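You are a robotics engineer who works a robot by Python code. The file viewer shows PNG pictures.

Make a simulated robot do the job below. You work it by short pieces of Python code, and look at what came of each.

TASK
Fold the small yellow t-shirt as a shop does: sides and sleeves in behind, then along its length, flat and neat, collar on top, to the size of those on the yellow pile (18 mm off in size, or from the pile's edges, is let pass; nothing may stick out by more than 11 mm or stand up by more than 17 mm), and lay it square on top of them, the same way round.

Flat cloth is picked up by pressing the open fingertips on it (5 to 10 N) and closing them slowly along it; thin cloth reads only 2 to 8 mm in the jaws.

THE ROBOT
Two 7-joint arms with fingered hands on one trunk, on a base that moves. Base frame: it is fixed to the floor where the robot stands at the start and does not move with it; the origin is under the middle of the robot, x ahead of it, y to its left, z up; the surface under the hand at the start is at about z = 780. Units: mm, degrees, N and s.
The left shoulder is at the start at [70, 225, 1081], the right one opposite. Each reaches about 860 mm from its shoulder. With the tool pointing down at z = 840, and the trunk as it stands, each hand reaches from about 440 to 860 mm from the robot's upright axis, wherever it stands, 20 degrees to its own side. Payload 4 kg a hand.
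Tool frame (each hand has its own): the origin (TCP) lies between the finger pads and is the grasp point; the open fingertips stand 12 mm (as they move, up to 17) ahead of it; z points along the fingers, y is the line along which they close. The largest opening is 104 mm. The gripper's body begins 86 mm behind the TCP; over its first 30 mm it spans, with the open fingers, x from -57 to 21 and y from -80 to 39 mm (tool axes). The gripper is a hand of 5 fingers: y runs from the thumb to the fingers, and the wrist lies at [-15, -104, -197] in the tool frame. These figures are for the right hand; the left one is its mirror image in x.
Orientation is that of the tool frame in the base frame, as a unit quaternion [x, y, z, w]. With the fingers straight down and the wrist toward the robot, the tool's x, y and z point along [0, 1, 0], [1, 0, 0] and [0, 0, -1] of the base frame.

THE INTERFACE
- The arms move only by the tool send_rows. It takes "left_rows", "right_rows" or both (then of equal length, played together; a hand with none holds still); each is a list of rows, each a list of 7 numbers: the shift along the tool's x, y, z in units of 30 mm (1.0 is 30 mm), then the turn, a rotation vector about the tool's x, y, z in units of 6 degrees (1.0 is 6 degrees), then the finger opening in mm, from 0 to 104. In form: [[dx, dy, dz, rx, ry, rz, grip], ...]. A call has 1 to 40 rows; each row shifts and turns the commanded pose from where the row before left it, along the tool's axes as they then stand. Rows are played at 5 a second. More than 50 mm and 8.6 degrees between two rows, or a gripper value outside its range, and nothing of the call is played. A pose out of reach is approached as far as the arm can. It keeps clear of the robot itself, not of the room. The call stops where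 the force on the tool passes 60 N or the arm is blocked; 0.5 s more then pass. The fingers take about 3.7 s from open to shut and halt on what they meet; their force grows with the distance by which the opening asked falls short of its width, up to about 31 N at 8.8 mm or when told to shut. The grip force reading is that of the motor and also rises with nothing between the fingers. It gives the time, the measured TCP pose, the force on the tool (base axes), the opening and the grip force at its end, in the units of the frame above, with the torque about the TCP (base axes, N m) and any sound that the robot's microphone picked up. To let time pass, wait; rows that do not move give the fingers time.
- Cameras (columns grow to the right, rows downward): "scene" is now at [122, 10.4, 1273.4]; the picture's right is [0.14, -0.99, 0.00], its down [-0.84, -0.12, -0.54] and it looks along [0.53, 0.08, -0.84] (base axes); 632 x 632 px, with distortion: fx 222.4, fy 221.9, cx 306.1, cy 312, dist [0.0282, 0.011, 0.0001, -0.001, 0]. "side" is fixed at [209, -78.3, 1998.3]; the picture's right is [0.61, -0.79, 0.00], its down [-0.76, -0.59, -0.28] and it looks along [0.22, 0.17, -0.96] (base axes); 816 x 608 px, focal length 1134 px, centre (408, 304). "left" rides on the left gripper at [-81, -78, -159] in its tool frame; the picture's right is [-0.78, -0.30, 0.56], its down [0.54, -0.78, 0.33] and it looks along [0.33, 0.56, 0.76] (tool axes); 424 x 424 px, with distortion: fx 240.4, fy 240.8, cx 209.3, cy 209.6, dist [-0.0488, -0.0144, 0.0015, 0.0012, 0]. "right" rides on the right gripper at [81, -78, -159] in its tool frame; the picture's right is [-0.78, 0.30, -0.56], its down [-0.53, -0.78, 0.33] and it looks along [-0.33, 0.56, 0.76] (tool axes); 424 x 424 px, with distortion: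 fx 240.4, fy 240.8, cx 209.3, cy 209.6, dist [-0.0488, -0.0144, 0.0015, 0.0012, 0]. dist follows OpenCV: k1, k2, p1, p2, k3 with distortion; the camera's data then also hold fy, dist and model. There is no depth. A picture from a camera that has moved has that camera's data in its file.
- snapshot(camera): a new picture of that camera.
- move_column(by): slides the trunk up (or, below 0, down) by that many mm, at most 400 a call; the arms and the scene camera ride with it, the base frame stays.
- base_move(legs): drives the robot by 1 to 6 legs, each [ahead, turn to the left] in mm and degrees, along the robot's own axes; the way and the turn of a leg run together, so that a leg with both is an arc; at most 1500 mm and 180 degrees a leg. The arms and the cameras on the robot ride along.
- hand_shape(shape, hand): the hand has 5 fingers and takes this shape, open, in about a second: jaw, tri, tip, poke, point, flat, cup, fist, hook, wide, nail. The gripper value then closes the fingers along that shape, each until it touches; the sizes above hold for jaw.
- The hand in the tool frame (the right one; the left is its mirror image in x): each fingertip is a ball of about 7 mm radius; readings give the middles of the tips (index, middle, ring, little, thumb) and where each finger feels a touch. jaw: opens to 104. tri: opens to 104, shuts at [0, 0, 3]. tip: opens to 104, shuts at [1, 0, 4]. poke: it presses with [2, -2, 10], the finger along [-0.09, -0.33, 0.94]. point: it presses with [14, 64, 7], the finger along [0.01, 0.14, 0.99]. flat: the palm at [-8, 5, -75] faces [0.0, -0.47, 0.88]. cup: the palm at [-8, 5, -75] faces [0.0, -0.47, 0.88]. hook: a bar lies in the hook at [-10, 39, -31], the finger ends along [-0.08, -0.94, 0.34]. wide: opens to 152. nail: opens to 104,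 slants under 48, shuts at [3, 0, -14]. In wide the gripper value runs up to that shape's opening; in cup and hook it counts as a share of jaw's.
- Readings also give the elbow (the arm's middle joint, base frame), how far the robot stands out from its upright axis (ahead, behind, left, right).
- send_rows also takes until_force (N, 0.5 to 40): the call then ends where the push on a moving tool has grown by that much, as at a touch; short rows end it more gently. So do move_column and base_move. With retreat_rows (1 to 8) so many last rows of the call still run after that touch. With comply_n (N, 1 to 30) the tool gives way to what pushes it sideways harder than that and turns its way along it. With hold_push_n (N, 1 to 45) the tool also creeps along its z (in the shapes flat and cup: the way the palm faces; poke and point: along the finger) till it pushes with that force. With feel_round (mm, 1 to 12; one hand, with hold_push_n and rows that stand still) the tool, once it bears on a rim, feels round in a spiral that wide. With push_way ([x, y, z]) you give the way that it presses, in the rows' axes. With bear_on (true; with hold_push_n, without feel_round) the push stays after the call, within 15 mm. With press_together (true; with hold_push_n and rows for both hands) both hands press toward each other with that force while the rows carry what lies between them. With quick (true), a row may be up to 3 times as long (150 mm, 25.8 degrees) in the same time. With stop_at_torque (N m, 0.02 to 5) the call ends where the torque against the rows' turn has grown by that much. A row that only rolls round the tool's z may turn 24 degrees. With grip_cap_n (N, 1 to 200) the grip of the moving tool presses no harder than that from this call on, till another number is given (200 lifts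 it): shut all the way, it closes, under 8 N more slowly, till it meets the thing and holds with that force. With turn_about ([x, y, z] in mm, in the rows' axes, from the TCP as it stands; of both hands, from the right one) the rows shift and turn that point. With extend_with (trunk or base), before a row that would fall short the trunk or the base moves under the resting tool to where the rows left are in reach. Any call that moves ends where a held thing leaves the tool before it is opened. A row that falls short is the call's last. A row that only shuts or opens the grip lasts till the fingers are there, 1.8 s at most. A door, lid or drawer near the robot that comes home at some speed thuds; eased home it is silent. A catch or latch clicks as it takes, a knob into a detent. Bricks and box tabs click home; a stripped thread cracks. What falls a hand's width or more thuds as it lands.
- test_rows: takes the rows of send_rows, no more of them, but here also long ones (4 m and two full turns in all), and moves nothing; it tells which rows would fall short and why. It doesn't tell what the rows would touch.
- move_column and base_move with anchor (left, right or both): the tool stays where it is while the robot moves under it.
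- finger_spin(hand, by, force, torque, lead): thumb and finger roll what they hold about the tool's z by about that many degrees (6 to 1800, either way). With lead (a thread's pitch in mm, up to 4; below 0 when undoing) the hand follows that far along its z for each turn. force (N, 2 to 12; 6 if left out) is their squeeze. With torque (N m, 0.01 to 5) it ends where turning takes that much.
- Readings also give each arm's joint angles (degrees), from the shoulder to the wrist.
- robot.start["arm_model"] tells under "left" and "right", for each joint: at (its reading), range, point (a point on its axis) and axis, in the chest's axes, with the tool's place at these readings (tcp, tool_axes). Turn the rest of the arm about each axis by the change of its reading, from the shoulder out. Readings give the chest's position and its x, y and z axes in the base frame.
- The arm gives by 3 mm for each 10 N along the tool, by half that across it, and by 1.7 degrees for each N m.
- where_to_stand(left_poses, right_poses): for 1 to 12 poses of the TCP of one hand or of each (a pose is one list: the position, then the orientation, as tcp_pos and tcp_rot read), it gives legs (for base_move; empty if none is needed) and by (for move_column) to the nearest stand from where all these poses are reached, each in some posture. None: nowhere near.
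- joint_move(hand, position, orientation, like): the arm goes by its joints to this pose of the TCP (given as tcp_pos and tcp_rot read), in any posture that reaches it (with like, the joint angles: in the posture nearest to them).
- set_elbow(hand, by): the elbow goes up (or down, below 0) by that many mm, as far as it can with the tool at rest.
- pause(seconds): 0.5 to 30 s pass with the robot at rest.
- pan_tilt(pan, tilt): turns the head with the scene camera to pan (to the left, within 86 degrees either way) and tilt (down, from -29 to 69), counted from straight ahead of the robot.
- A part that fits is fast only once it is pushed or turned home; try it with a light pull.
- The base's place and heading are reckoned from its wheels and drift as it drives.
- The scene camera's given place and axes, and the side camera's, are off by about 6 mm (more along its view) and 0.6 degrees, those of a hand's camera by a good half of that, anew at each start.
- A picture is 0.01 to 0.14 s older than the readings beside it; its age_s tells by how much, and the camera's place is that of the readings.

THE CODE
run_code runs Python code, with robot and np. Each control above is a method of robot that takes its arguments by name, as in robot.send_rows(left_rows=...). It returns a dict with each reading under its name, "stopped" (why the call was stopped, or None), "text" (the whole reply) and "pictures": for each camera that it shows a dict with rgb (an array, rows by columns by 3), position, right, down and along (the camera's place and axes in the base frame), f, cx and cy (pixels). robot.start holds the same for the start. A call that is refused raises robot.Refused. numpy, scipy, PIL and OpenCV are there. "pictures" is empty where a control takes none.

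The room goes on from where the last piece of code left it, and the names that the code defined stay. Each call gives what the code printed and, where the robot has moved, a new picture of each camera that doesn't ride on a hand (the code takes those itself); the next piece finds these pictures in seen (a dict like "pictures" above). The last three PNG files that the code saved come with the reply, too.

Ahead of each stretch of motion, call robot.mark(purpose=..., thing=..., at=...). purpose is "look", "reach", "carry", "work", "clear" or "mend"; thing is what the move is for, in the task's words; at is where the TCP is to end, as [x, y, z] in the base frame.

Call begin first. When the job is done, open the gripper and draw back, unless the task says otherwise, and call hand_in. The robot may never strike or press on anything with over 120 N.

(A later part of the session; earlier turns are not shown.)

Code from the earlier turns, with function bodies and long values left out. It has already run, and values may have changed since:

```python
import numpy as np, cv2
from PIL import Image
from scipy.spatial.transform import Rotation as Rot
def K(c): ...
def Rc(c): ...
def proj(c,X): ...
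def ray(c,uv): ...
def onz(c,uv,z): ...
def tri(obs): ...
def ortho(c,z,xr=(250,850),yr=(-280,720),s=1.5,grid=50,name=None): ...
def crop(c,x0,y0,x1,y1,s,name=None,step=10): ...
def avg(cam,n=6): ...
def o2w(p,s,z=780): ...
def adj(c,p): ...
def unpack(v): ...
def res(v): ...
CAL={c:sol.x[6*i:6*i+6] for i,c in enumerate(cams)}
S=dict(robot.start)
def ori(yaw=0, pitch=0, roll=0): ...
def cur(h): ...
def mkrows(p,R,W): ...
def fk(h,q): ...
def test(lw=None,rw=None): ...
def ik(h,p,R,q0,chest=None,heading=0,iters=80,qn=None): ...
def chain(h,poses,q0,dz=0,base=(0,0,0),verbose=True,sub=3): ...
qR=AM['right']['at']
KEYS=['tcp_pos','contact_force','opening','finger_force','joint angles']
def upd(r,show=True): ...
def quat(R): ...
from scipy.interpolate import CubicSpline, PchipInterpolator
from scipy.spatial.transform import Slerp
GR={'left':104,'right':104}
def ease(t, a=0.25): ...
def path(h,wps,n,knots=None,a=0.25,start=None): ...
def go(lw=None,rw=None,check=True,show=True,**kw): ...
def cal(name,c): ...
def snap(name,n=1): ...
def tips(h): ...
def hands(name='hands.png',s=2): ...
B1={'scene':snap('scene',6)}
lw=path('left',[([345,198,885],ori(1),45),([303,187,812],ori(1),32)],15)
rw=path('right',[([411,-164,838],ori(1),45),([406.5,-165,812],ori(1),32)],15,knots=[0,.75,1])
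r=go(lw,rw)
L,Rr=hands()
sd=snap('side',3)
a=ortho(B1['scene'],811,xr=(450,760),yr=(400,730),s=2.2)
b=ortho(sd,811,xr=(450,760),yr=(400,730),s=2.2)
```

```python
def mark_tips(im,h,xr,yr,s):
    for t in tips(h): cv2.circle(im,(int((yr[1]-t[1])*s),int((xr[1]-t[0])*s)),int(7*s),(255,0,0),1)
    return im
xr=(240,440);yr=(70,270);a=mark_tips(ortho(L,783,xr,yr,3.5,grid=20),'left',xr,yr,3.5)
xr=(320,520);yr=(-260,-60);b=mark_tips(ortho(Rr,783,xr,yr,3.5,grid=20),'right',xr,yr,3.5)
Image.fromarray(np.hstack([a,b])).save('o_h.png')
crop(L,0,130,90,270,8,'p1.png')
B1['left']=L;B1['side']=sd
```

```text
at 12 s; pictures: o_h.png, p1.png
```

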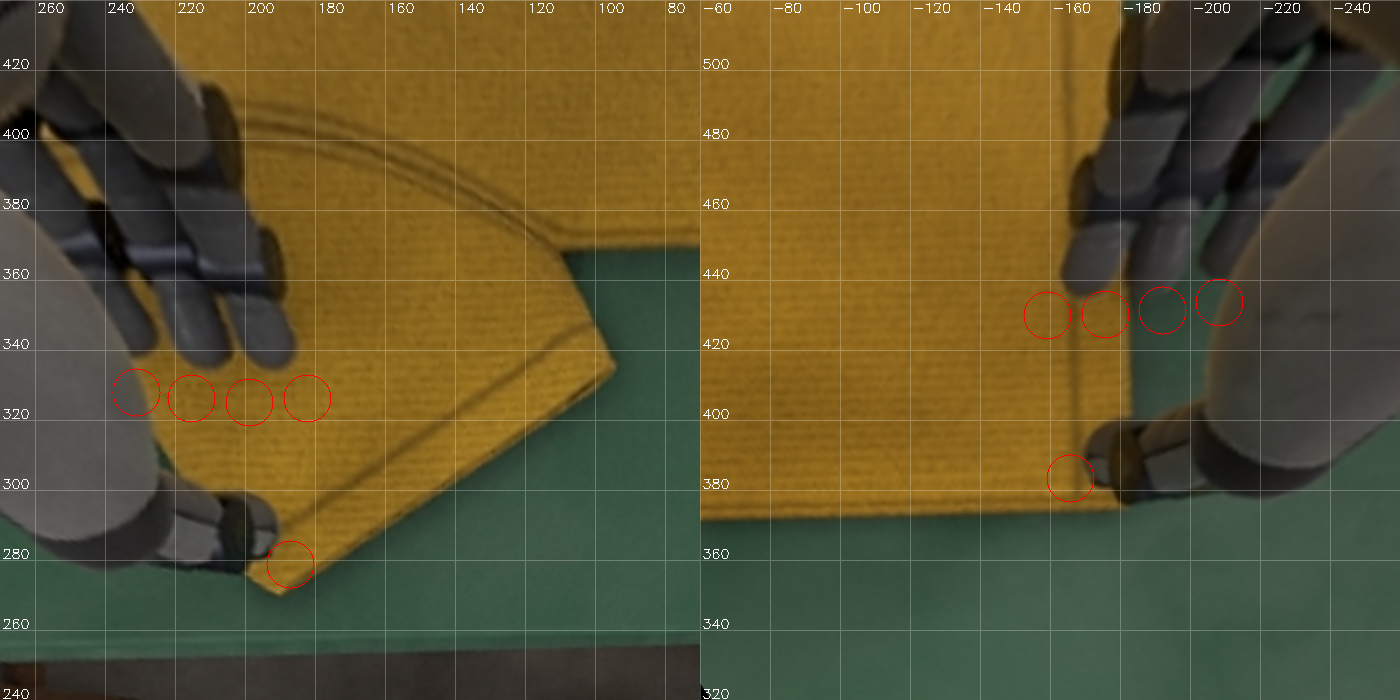

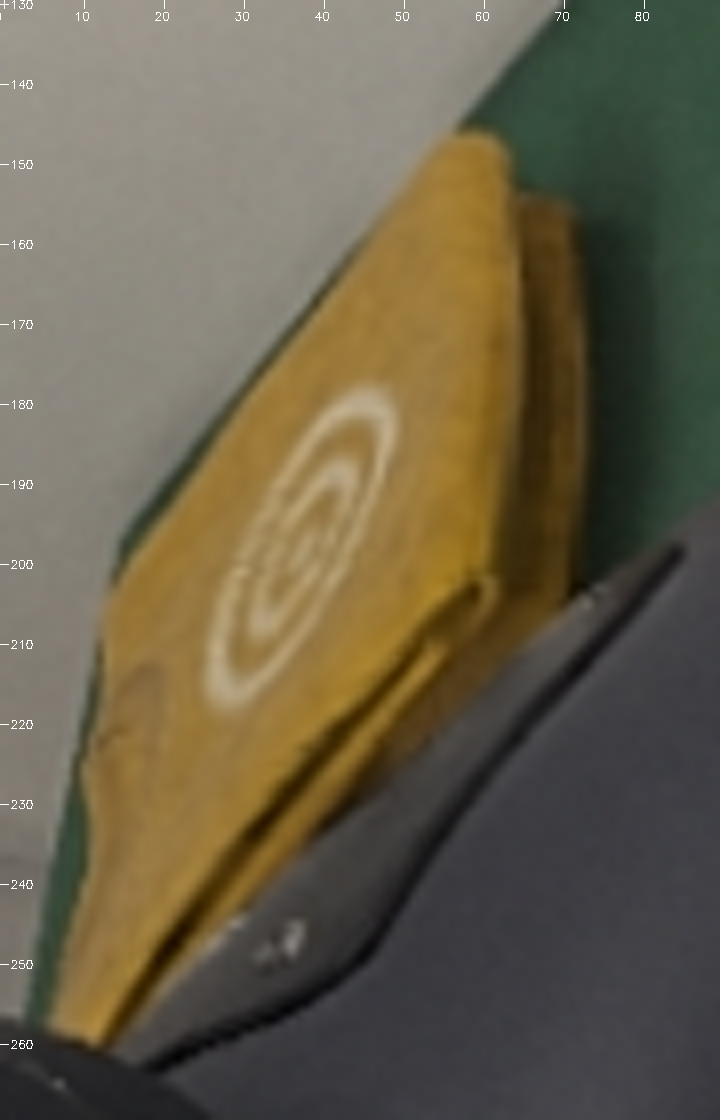

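```python
robot.mark(purpose='reach',thing='near sleeve and hem corner of the yellow t-shirt',at=[303,187,792])
lw=path('left',[([303,187,796],ori(1),32)],3,a=0);rw=path('right',[([405.5,-165,796],ori(1),32)],3,a=0)
r=go(lw,rw,until_force=5)
z=[[0,0,0,0,0,0,32]]*4
r=upd(robot.send_rows(left_rows=z,right_rows=z,hold_push_n=7))
print(r['text'])
```

```text
t 12.9 stopped: None chest [0.3, -0.0, 1276.0]
   left [303.6, 186.7, 795.9] [0.0, 1.6, 2.7] 31.1 0.0 [31.7, 56.3, -98.2, 129.1, -12.6, -74.5, 99.1]
   right [405.8, -164.8, 795.8] [0.5, 0.4, -0.1] 32.4 0.1 [38.3, 49.1, -88.9, 117.2, 2.3, -67.7, 88.0]
t 14.2 stopped: None chest [-0.5, 0.1, 1276.1]
   left [303.4, 186.7, 793.4] [0.1, 0.5, 6.2] 32.1 0.0 [31.5, 56.1, -98.2, 128.5, -12.8, -74.2, 99.3]
   right [406.3, -164.7, 792.8] [-0.2, 0.6, 5.7] 33.8 0.1 [38.0, 48.8, -88.8, 116.5, 1.9, -67.4, 88.0]
clock: 14.2
left_tcp_pos: [303.4, 186.7, 793.4]
left_tcp_rot: [0.7, 0.714, 0.0, 0.001]
left_contact_force: [0.1, 0.5, 6.2]
left_mean force: [0.29, 1.01, 4.14]
left_ft_torque: [-0.07, 0.29, -0.17]
left_opening: 32.1
left_finger_force: 0.0
left_shape: jaw
left_fingertips: [[-6.1, 23.4, 4.0], [10.5, 22.6, 3.9], [27.0, 24.1, -0.2], [42.5, 26.1, -12.8], [-0.5, -23.8, 3.4]]
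left_joint angles: [31.5, 56.1, -98.2, 128.5, -12.8, -74.2, 99.3]
left_elbow: [172.0, 488.0, 1104.0]
right_tcp_pos: [406.3, -164.7, 792.8]
right_tcp_rot: [0.703, 0.711, 0.001, 0.001]
right_contact_force: [-0.2, 0.6, 5.7]
right_mean force: [0.07, 0.39, 4.23]
right_ft_torque: [0.0, -0.13, -0.03]
right_opening: 33.8
right_finger_force: 0.1
right_shape: jaw
right_fingertips: [[6.0, 23.1, 3.6], [-11.0, 22.8, 3.1], [-26.9, 24.1, -0.2], [-43.3, 26.0, -11.9], [0.2, -23.4, 3.5]]
right_joint angles: [38.0, 48.8, -88.8, 116.5, 1.9, -67.4, 88.0]
right_elbow: [214.0, -460.0, 1093.0]
left joints allow a turn about the tool's z of: [80.0, -60.0]
right joints allow a turn about the tool's z of: [70.0, -70.0]
trunk travel left (down, up): [-771.0, 169.0]
robot x, y, heading: [-0.2, -0.4, -0.2]
stands out: [470.0, 270.0, 560.0, 520.0]
chest position: [-0.5, 0.1, 1276.1]
chest axes: [[1.0, 0.0, 0.0005], [0.0, 1.0, -0.0001], [-0.0005, 0.0001, 1.0]]
head pan, tilt: [8.2, 57.6]
at 14 s; pictures: scene, side
```

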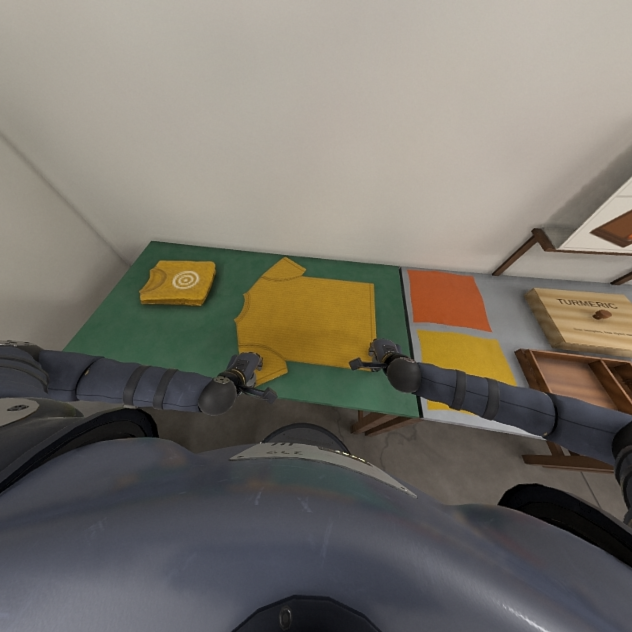

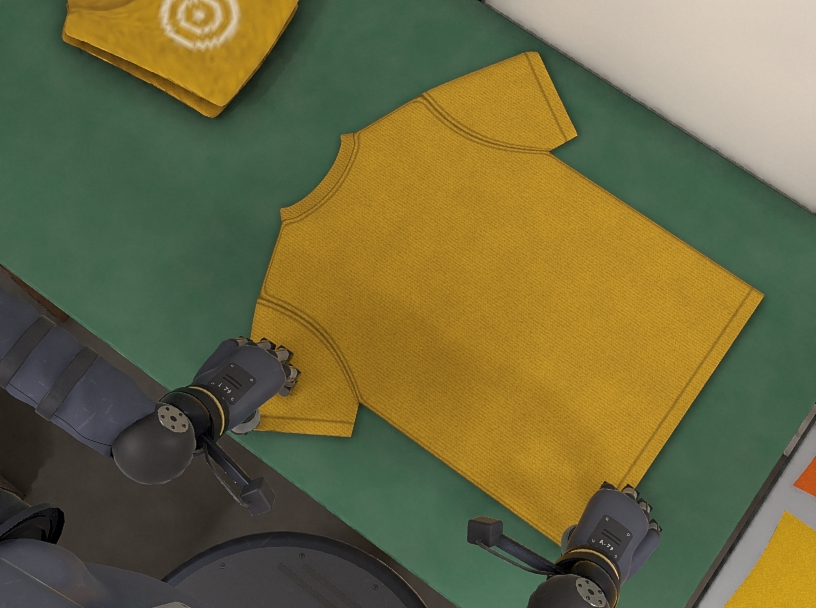

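```python
def closerows(g0,shift,step=4,tail=3):
    gs=list(np.arange(g0-step,0,-step))+[0]; n=len(gs)
    return [[0,float(shift/n/30),0,0,0,0,float(g)] for g in gs]+[[0,0,0,0,0,0,0]]*tail
rows=closerows(32,13)
r=upd(robot.send_rows(left_rows=rows,right_rows=rows,hold_push_n=7)); GR['left']=GR['right']=0
print(r['text'])
L,Rr=hands()
Image.fromarray(np.hstack([crop(L,150,190,310,330,5,step=20),crop(Rr,110,190,270,330,5,step=20)])).save('p1.png')
```

```text
t 18.5 stopped: None chest [-1.5, 0.1, 1276.1]
   left [316.2, 186.0, 792.5] [-1.1, -1.0, 9.0] 1.9 30.8 [32.5, 55.6, -97.2, 127.1, -11.2, -72.8, 98.5]
   right [418.4, -163.7, 792.9] [-1.2, -0.2, 8.4] 3.8 31.3 [38.9, 47.9, -88.1, 114.6, 3.5, -66.5, 86.9]
clock: 18.5
left_tcp_pos: [316.2, 186.0, 792.5]
left_tcp_rot: [0.701, 0.713, 0.001, 0.003]
left_contact_force: [-1.1, -1.0, 9.0]
left_mean force: [-0.26, -1.25, 8.3]
left_ft_torque: [-0.25, 0.02, -0.06]
left_opening: 1.9
left_finger_force: 30.8
left_shape: jaw
left_fingertips: [[-8.4, 6.0, 2.5], [12.0, 9.0, 3.2], [27.3, 3.4, 0.1], [42.6, 4.9, -12.6], [2.8, 9.0, -4.1]]
left_joint angles: [32.5, 55.6, -97.2, 127.1, -11.2, -72.8, 98.5]
left_elbow: [177.0, 486.0, 1104.0]
right_tcp_pos: [418.4, -163.7, 792.9]
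right_tcp_rot: [0.703, 0.711, 0.001, 0.001]
right_contact_force: [-1.2, -0.2, 8.4]
right_mean force: [-1.96, 0.69, 8.11]
right_ft_torque: [0.04, -0.2, -0.05]
right_opening: 3.8
right_finger_force: 31.3
right_shape: jaw
right_fingertips: [[7.1, 6.5, 2.9], [-11.9, 11.9, 4.1], [-26.8, 4.2, -0.3], [-43.8, 6.2, -11.8], [-3.7, 3.8, -4.1]]
right_joint angles: [38.9, 47.9, -88.1, 114.6, 3.5, -66.5, 86.9]
right_elbow: [219.0, -457.0, 1093.0]
left joints allow a turn about the tool's z of: [80.0, -60.0]
right joints allow a turn about the tool's z of: [100.0, -70.0]
trunk travel left (down, up): [-771.0, 169.0]
robot x, y, heading: [-0.2, -0.4, -0.2]
stands out: [470.0, 270.0, 550.0, 520.0]
chest position: [-1.5, 0.1, 1276.1]
chest axes: [[1.0, 0.0, 0.0014], [0.0, 1.0, -0.0001], [-0.0014, 0.0001, 1.0]]
head pan, tilt: [8.2, 57.6]
at 19 s; pictures: scene, side, hands.png, p1.png
```

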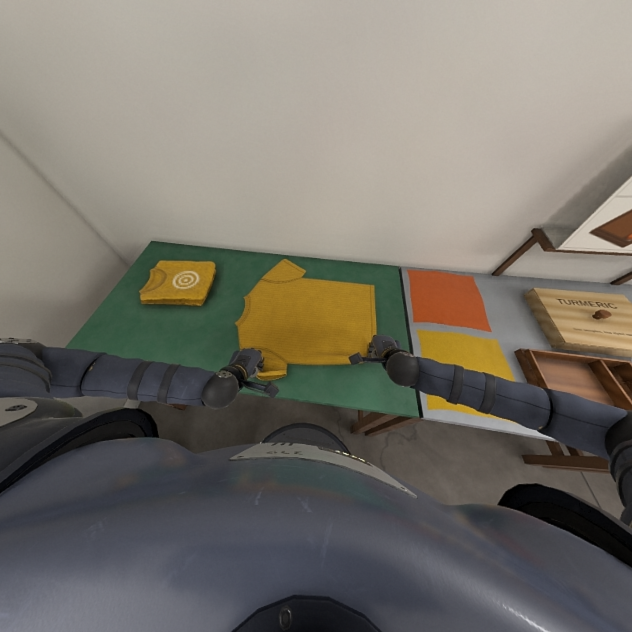

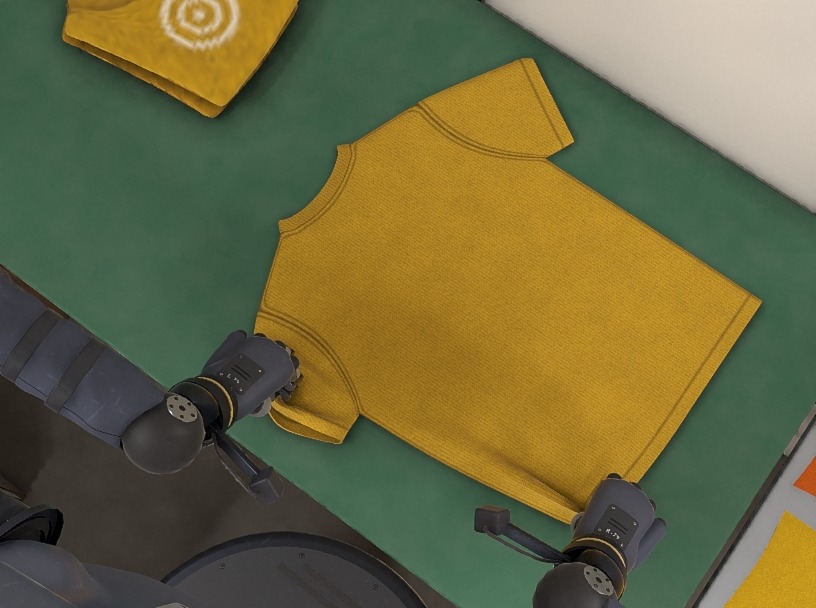

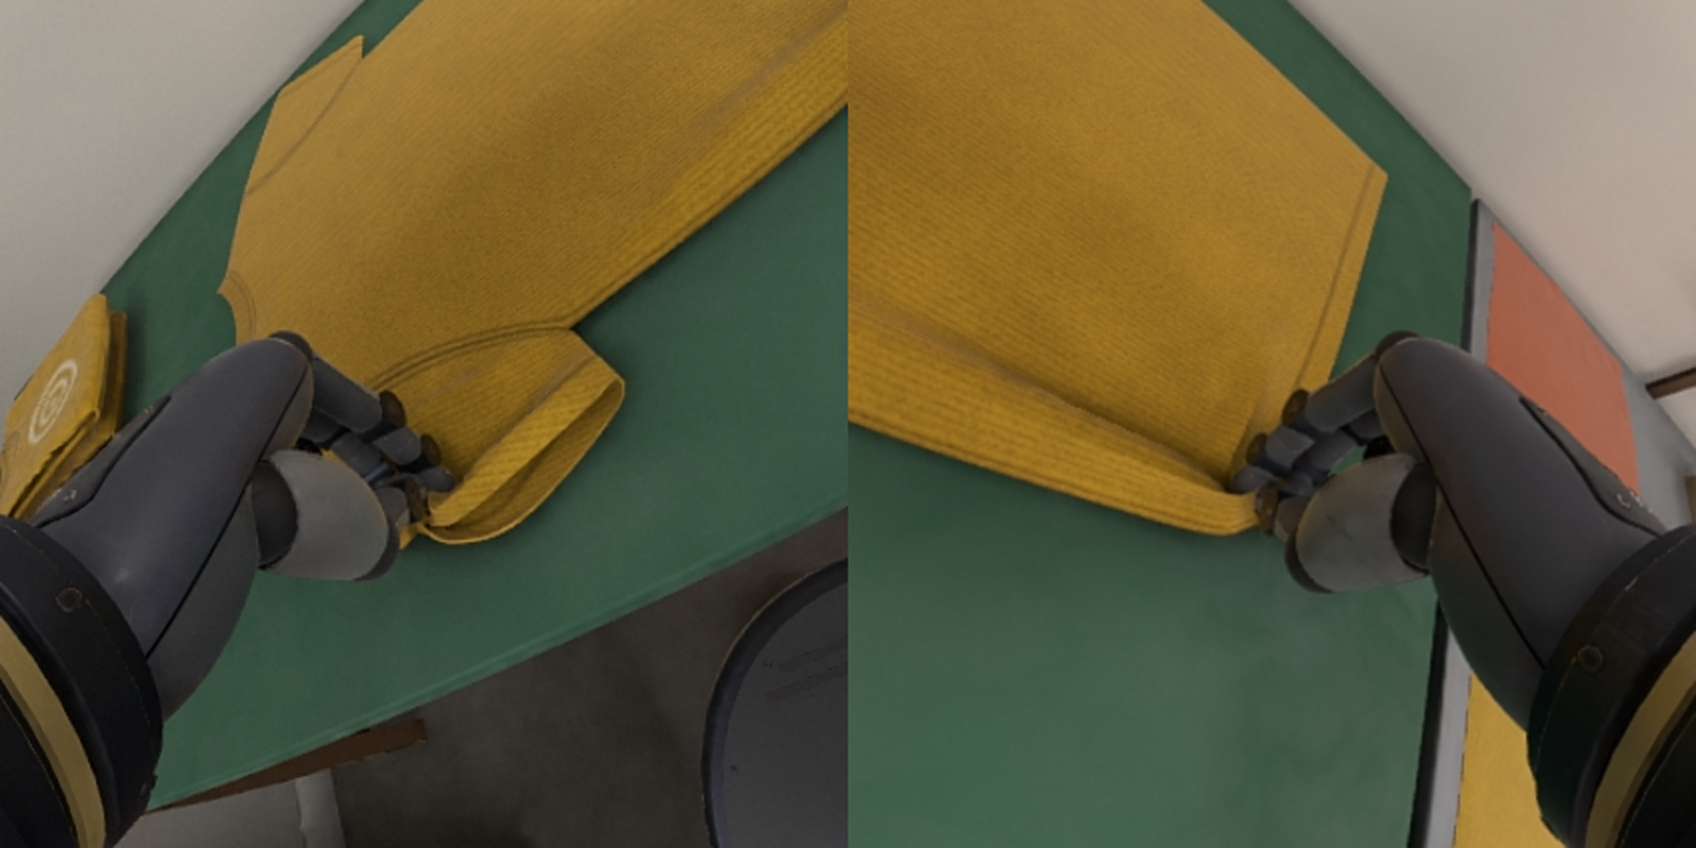

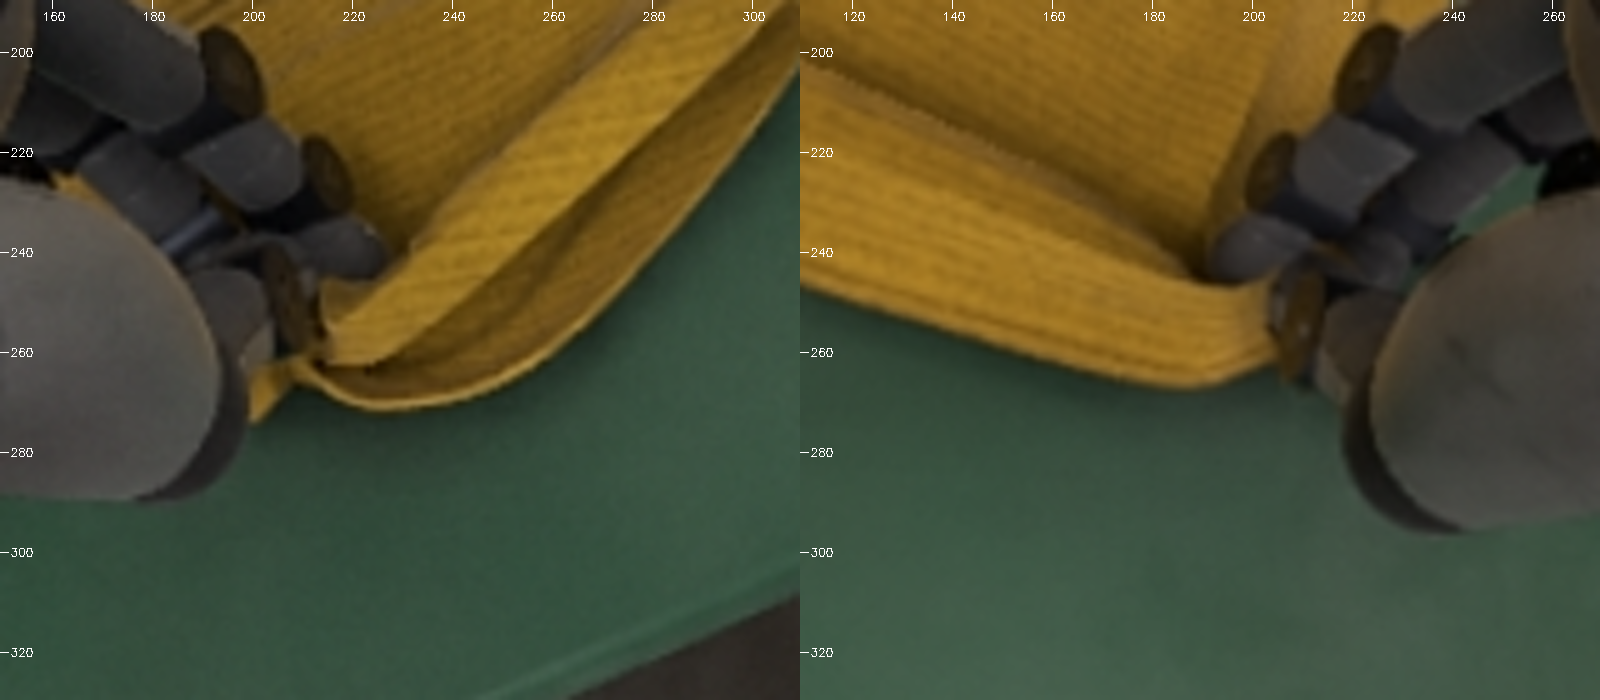

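```python
sd=snap('side',3)
def show(c,z=783,xr=(250,850),yr=(-250,400),s=2.0,name='o_side.png',grid=50,pts=None):
    im=ortho(c,z,xr,yr,s,grid)
    if pts is not None:
        for t in pts: cv2.circle(im,(int(round((yr[1]-t[1])*s)),int(round((xr[1]-t[0])*s))),4,(255,0,0),1)
    if name: Image.fromarray(im).save(name)
    return im
def ymask(im):
    hsv=cv2.cvtColor(im,cv2.COLOR_RGB2HSV); return ((hsv[...,0]>12)&(hsv[...,0]<33)&(hsv[...,1]>140)&(hsv[...,2]>60)).astype(np.uint8)
def poly(c,z=783,xr=(250,850),yr=(-250,400),s=2.0,eps=2.5):
    m=ymask(ortho(c,z,xr,yr,s,0)); m=cv2.morphologyEx(m,cv2.MORPH_OPEN,np.ones((3,3),np.uint8))
    cs,_=cv2.findContours(m,cv2.RETR_EXTERNAL,cv2.CHAIN_APPROX_NONE); k=max(cs,key=cv2.contourArea)
    p=cv2.approxPolyDP(k,eps*s,True)[:,0].astype(float)
    return np.c_[xr[1]-p[:,1]/s,yr[1]-p[:,0]/s]
print(poly(B1['side']).tolist())
pp=poly(sd);print(pp.tolist())
show(sd,pts=pp);
```

```text
[[831.0, 208.0], [816.0, 220.0], [723.0, 272.5], [633.5, 304.5], [615.0, 313.5], [607.0, 322.0], [581.5, 309.0], [547.0, 304.0], [518.0, 307.0], [490.5, 320.0], [470.5, 305.0], [384.0, 269.5], [356.0, 253.0], [358.0, 246.0], [363.0, 246.5], [365.5, 230.0], [360.5, 225.0], [369.5, 224.0], [368.5, 208.0], [357.0, 206.0], [357.0, 187.5], [347.0, 188.5], [347.0, 184.5], [328.0, 182.0], [321.5, 194.5], [301.0, 199.0], [285.5, 186.5], [274.0, 189.5], [280.5, 174.5], [333.5, 96.5], [369.5, 110.0], [376.5, -156.0], [396.5, -148.5], [411.5, -155.5], [439.0, -151.0], [464.5, -152.0], [469.0, -163.0], [468.0, -172.0], [477.5, -172.5], [477.5, -179.0], [740.0, -173.5], [736.5, 117.5], [770.5, 104.0], [776.5, 107.5], [830.0, 197.0]]
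[[819.0, 208.0], [811.5, 215.5], [718.0, 266.0], [612.5, 303.0], [593.0, 317.0], [568.5, 303.0], [538.0, 297.5], [506.5, 299.5], [477.5, 312.5], [462.5, 299.0], [364.0, 255.0], [361.0, 249.0], [371.0, 218.5], [371.0, 204.5], [367.5, 202.5], [366.0, 191.5], [357.0, 185.0], [354.5, 178.0], [342.5, 179.0], [342.0, 174.5], [331.0, 176.0], [320.5, 170.5], [321.0, 184.5], [313.5, 184.0], [312.5, 187.0], [301.5, 181.5], [297.5, 156.5], [307.0, 127.5], [321.5, 100.5], [359.5, 102.0], [376.5, -33.5], [400.5, -146.0], [422.5, -146.0], [424.0, -150.0], [470.0, -150.0], [475.0, -154.5], [479.0, -177.0], [488.0, -180.0], [574.5, -181.0], [732.5, -175.0], [725.5, 107.5], [730.0, 116.0], [761.0, 102.5], [766.5, 104.5], [818.5, 195.0]]
at 19 s; pictures: o_side.png
```

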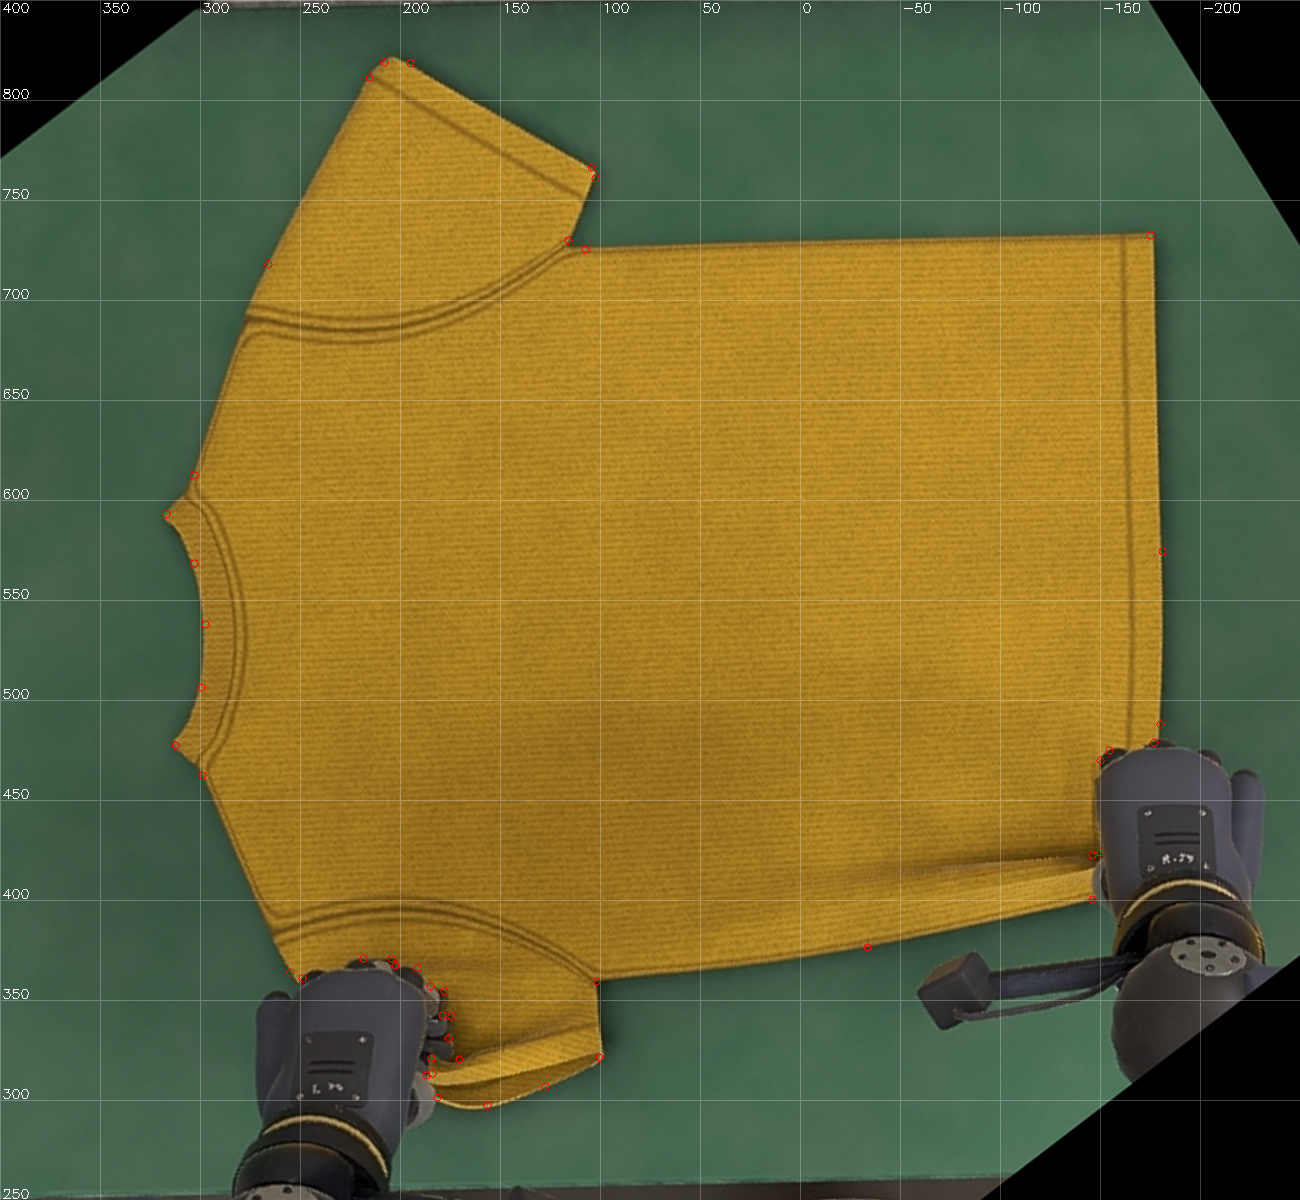

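```python
def arc(p0,p1,H,th):
    # half ellipse from p0 to p1, th in 0..pi
    p0=np.array(p0,float);p1=np.array(p1,float); s=(1-np.cos(th))/2
    return p0+(p1-p0)*s+np.array([0,0,H*np.sin(th)])
pl0,_=cur('left');pr0,_=cur('right')
pl1=[568,193.5,805];pr1=[486,-162,803]
def fold1(ths):
    lw=[(arc(pl0,pl1,104,t),ori(1,-45*(t/np.pi)**1.2),0) for t in ths]
    rw=[(arc(pr0,pr1,26,t),ori(1,-45*(t/np.pi)**1.2),0) for t in ths]
    return lw,rw
robot.mark(purpose='work',thing='near side and sleeve of the yellow t-shirt',at=pl1)
lw,rw=fold1(np.pi*0.5*ease(np.arange(1,12)/11,0.2))
r=go(lw,rw)
L,Rr=hands(); sd=snap('side',2); show(sd);
```

```text
t 21.1 stopped: None chest [0.1, -0.0, 1276.1]
   left [442.9, 189.4, 899.9] [0.1, -0.6, 2.6] 0.0 30.8 [58.6, 51.6, -81.5, 115.6, 49.5, -76.7, 67.5]
   right [452.6, -164.2, 819.3] [0.0, -0.1, -0.7] 2.4 30.4 [51.5, 43.5, -83.8, 103.9, 41.8, -69.5, 66.0]
at 22 s; pictures: scene, side, hands.png, o_side.png
```

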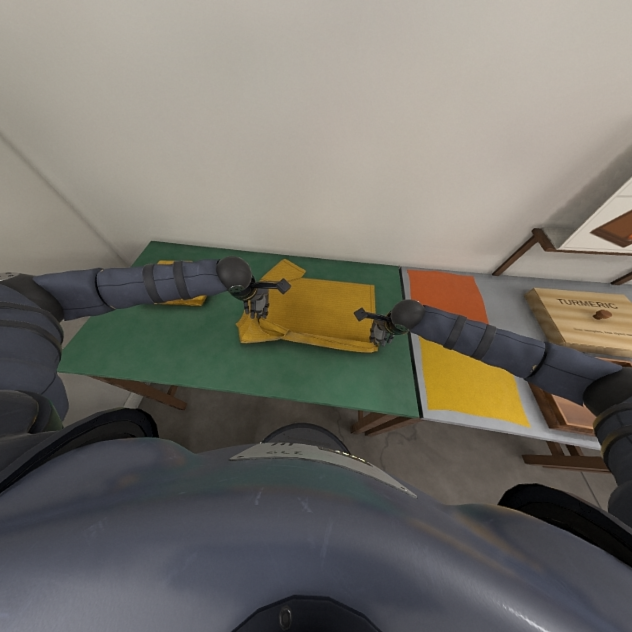

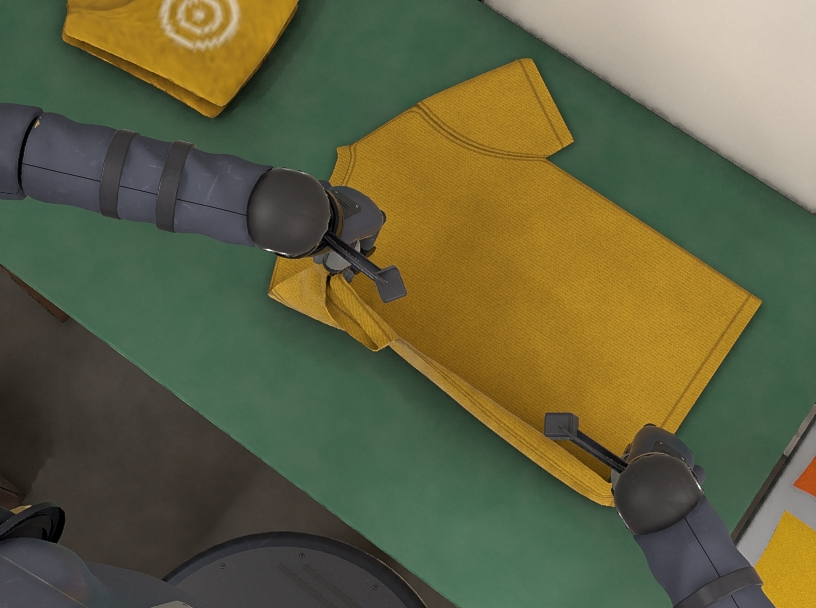

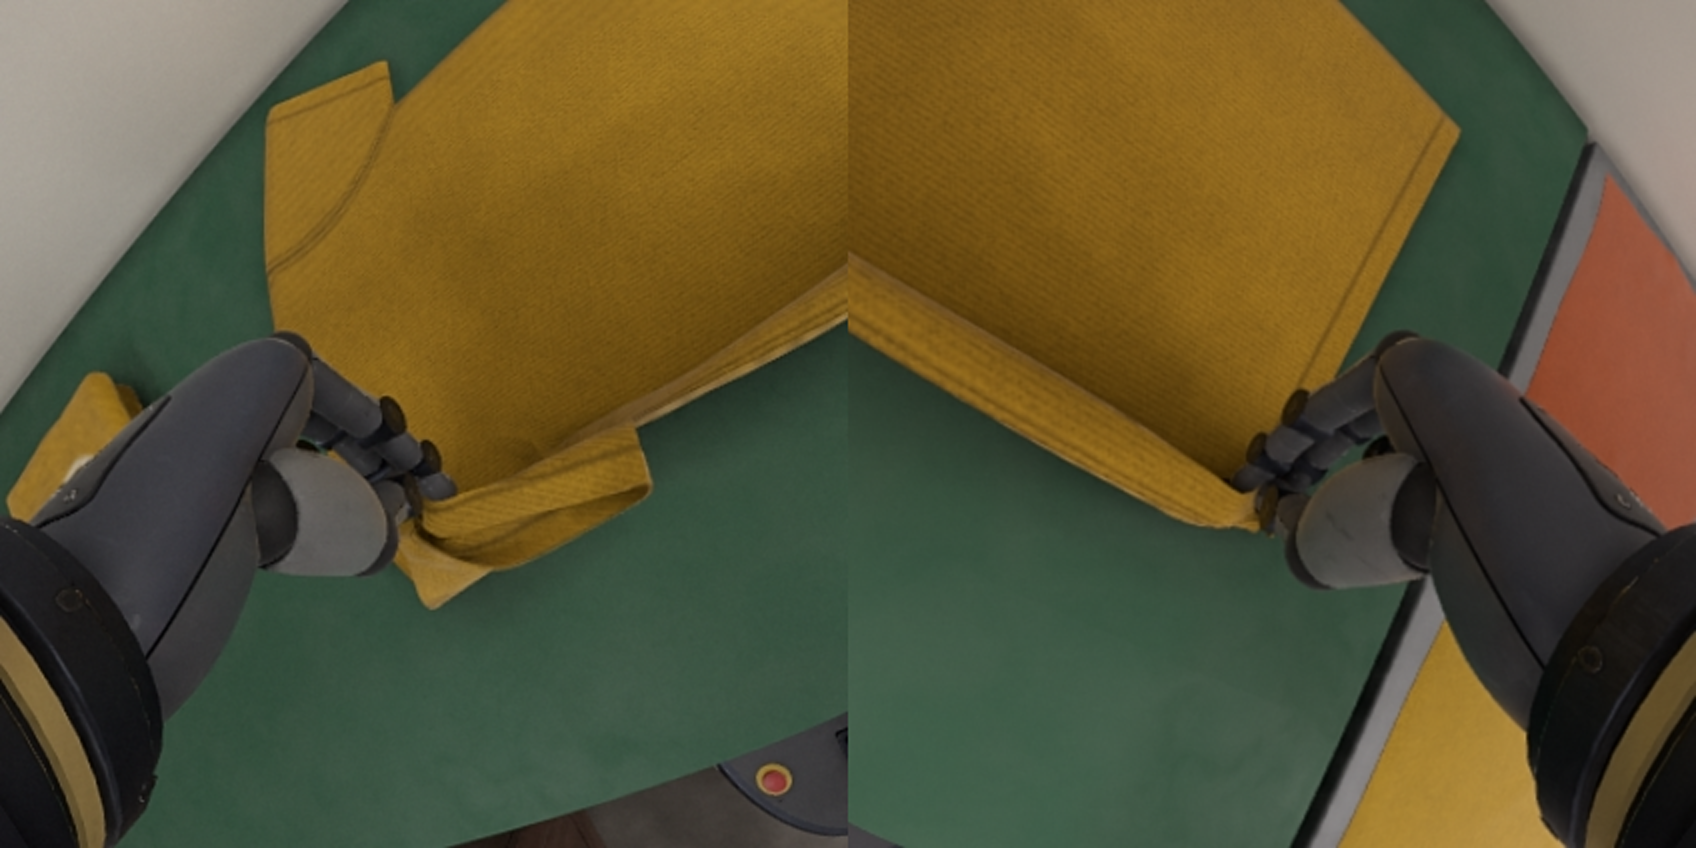

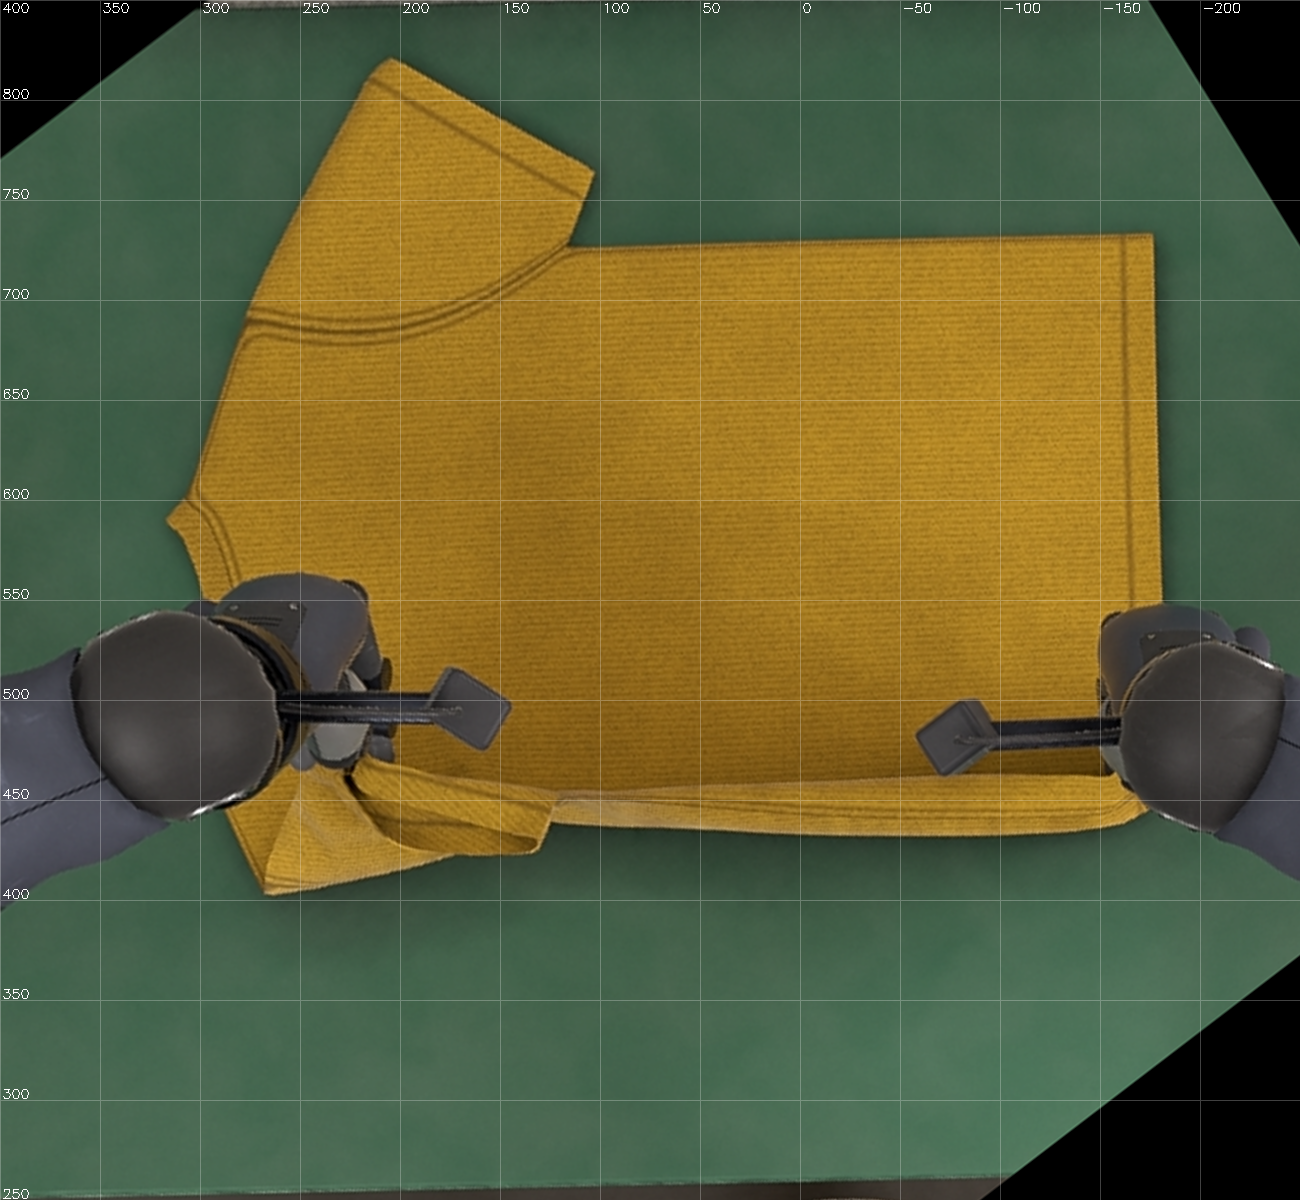

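```python
lw,rw=fold1(np.pi*(0.5+0.5*ease(np.arange(1,12)/11,0.2)))
r=go(lw,rw)
L,Rr=hands(); sd=snap('side',2); show(sd,z=786,pts=[[551-96,-181],[536-96,315],[551,-181],[536,315]]);
```

```text
t 24.2 stopped: None chest [0.1, 0.2, 1276.0]
   left [566.8, 194.5, 804.3] [2.8, 0.6, 2.6] 0.0 31.0 [62.0, 16.4, -79.3, 37.4, 74.5, -77.8, 21.7]
   right [486.5, -161.5, 804.0] [0.4, 1.5, 2.7] 1.9 30.8 [57.3, 28.1, -82.0, 69.6, 70.5, -78.9, 40.8]
at 24 s; pictures: scene, side, hands.png, o_side.png
```

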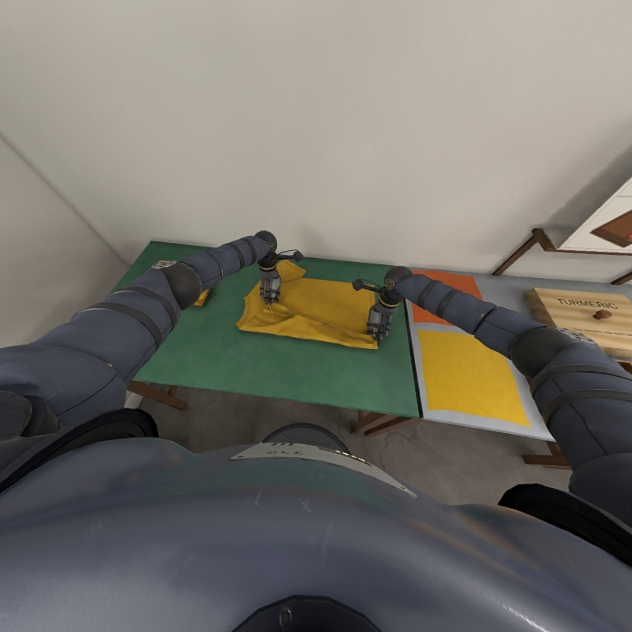

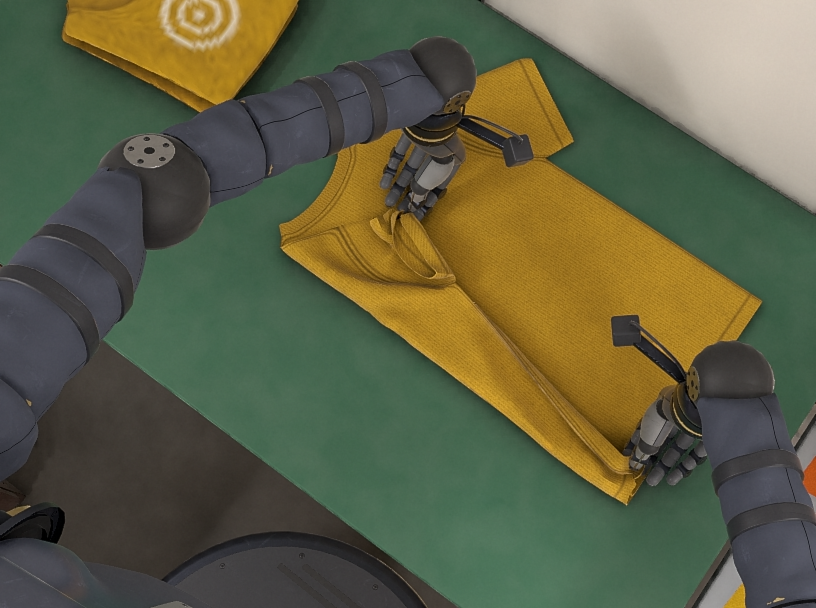

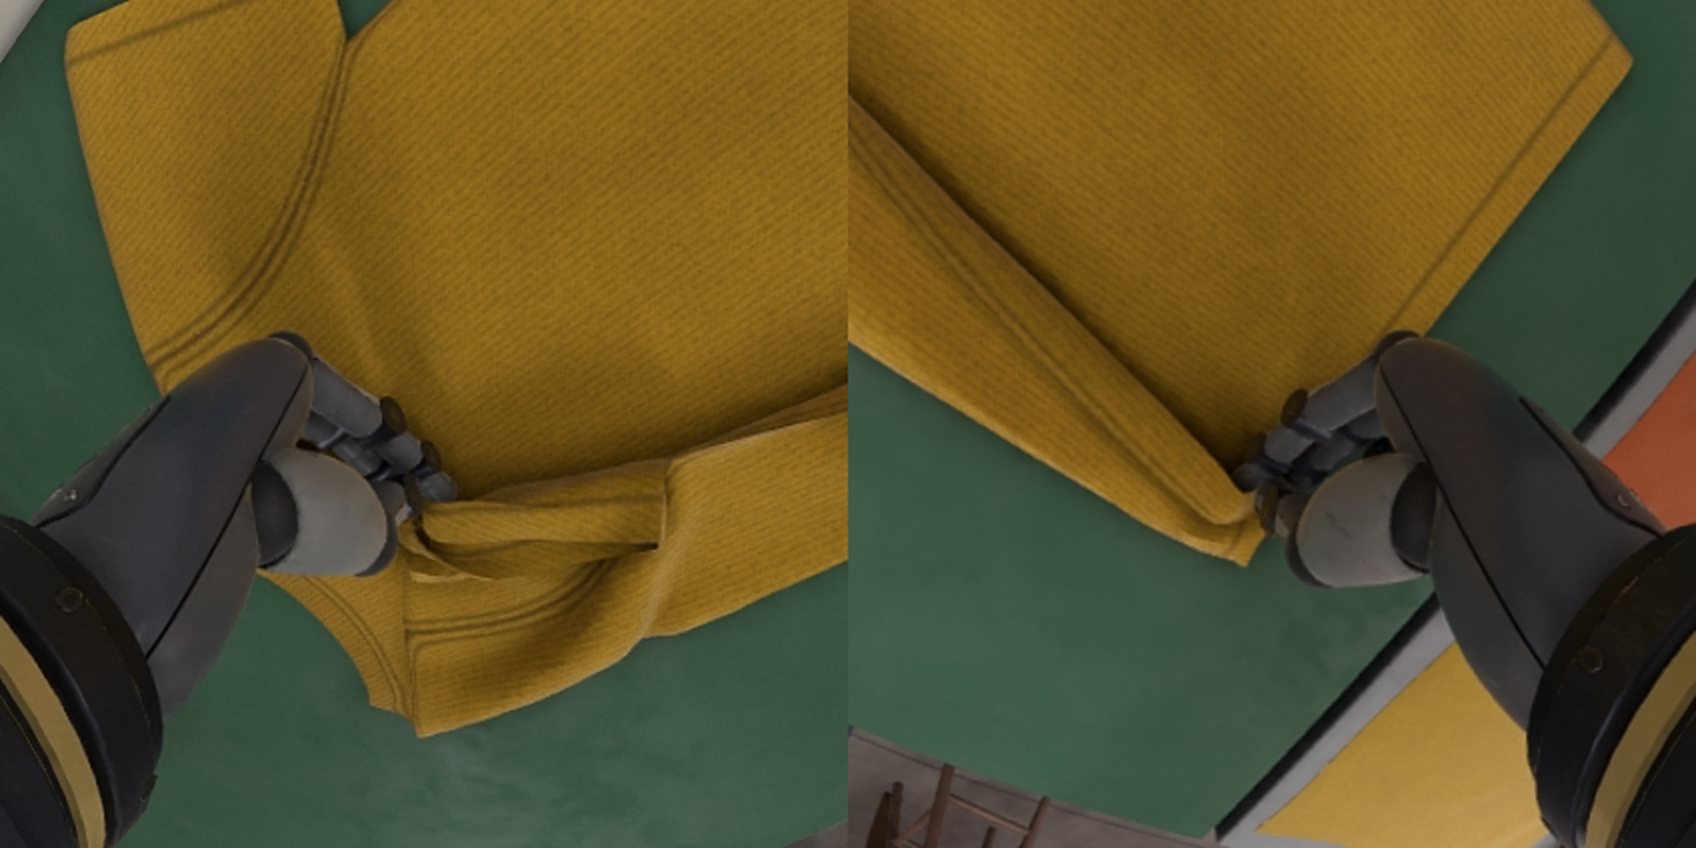

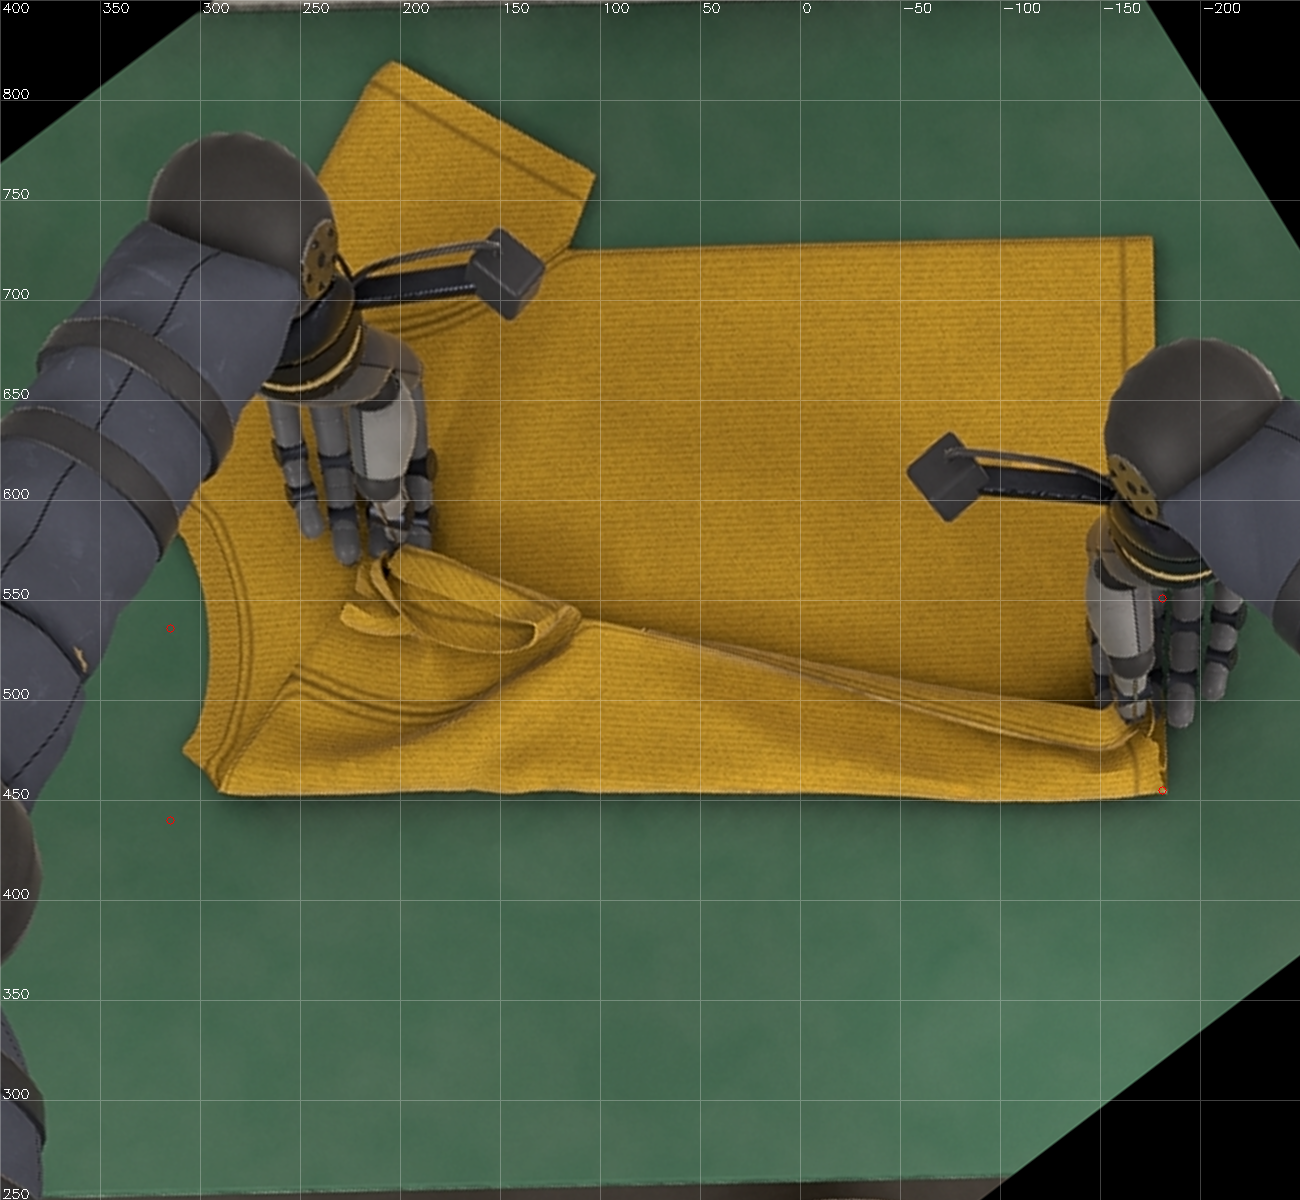

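```python
robot.mark(purpose='work',thing='near side and sleeve of the yellow t-shirt',at=[546,195,805])
lw=path('left',[([546,195.5,805],ori(1,-45),0)],5)
r=go(lw,None)
sd=snap('side',2); show(sd,z=786,pts=[[551-96,-181],[536-96,315],[551,-181],[536,315]]);
```

```text
t 25.7 stopped: None chest [0.0, 0.3, 1275.9]
   left [546.6, 195.4, 804.5] [3.1, 0.1, 1.4] 0.0 31.4 [60.4, 21.8, -79.5, 48.6, 73.3, -78.4, 27.6]
   right [486.4, -161.6, 803.9] [0.7, 1.6, 2.9] 1.9 30.7 [57.3, 28.2, -82.0, 69.8, 70.3, -78.8, 40.9]
at 26 s; pictures: scene, side, o_side.png
```

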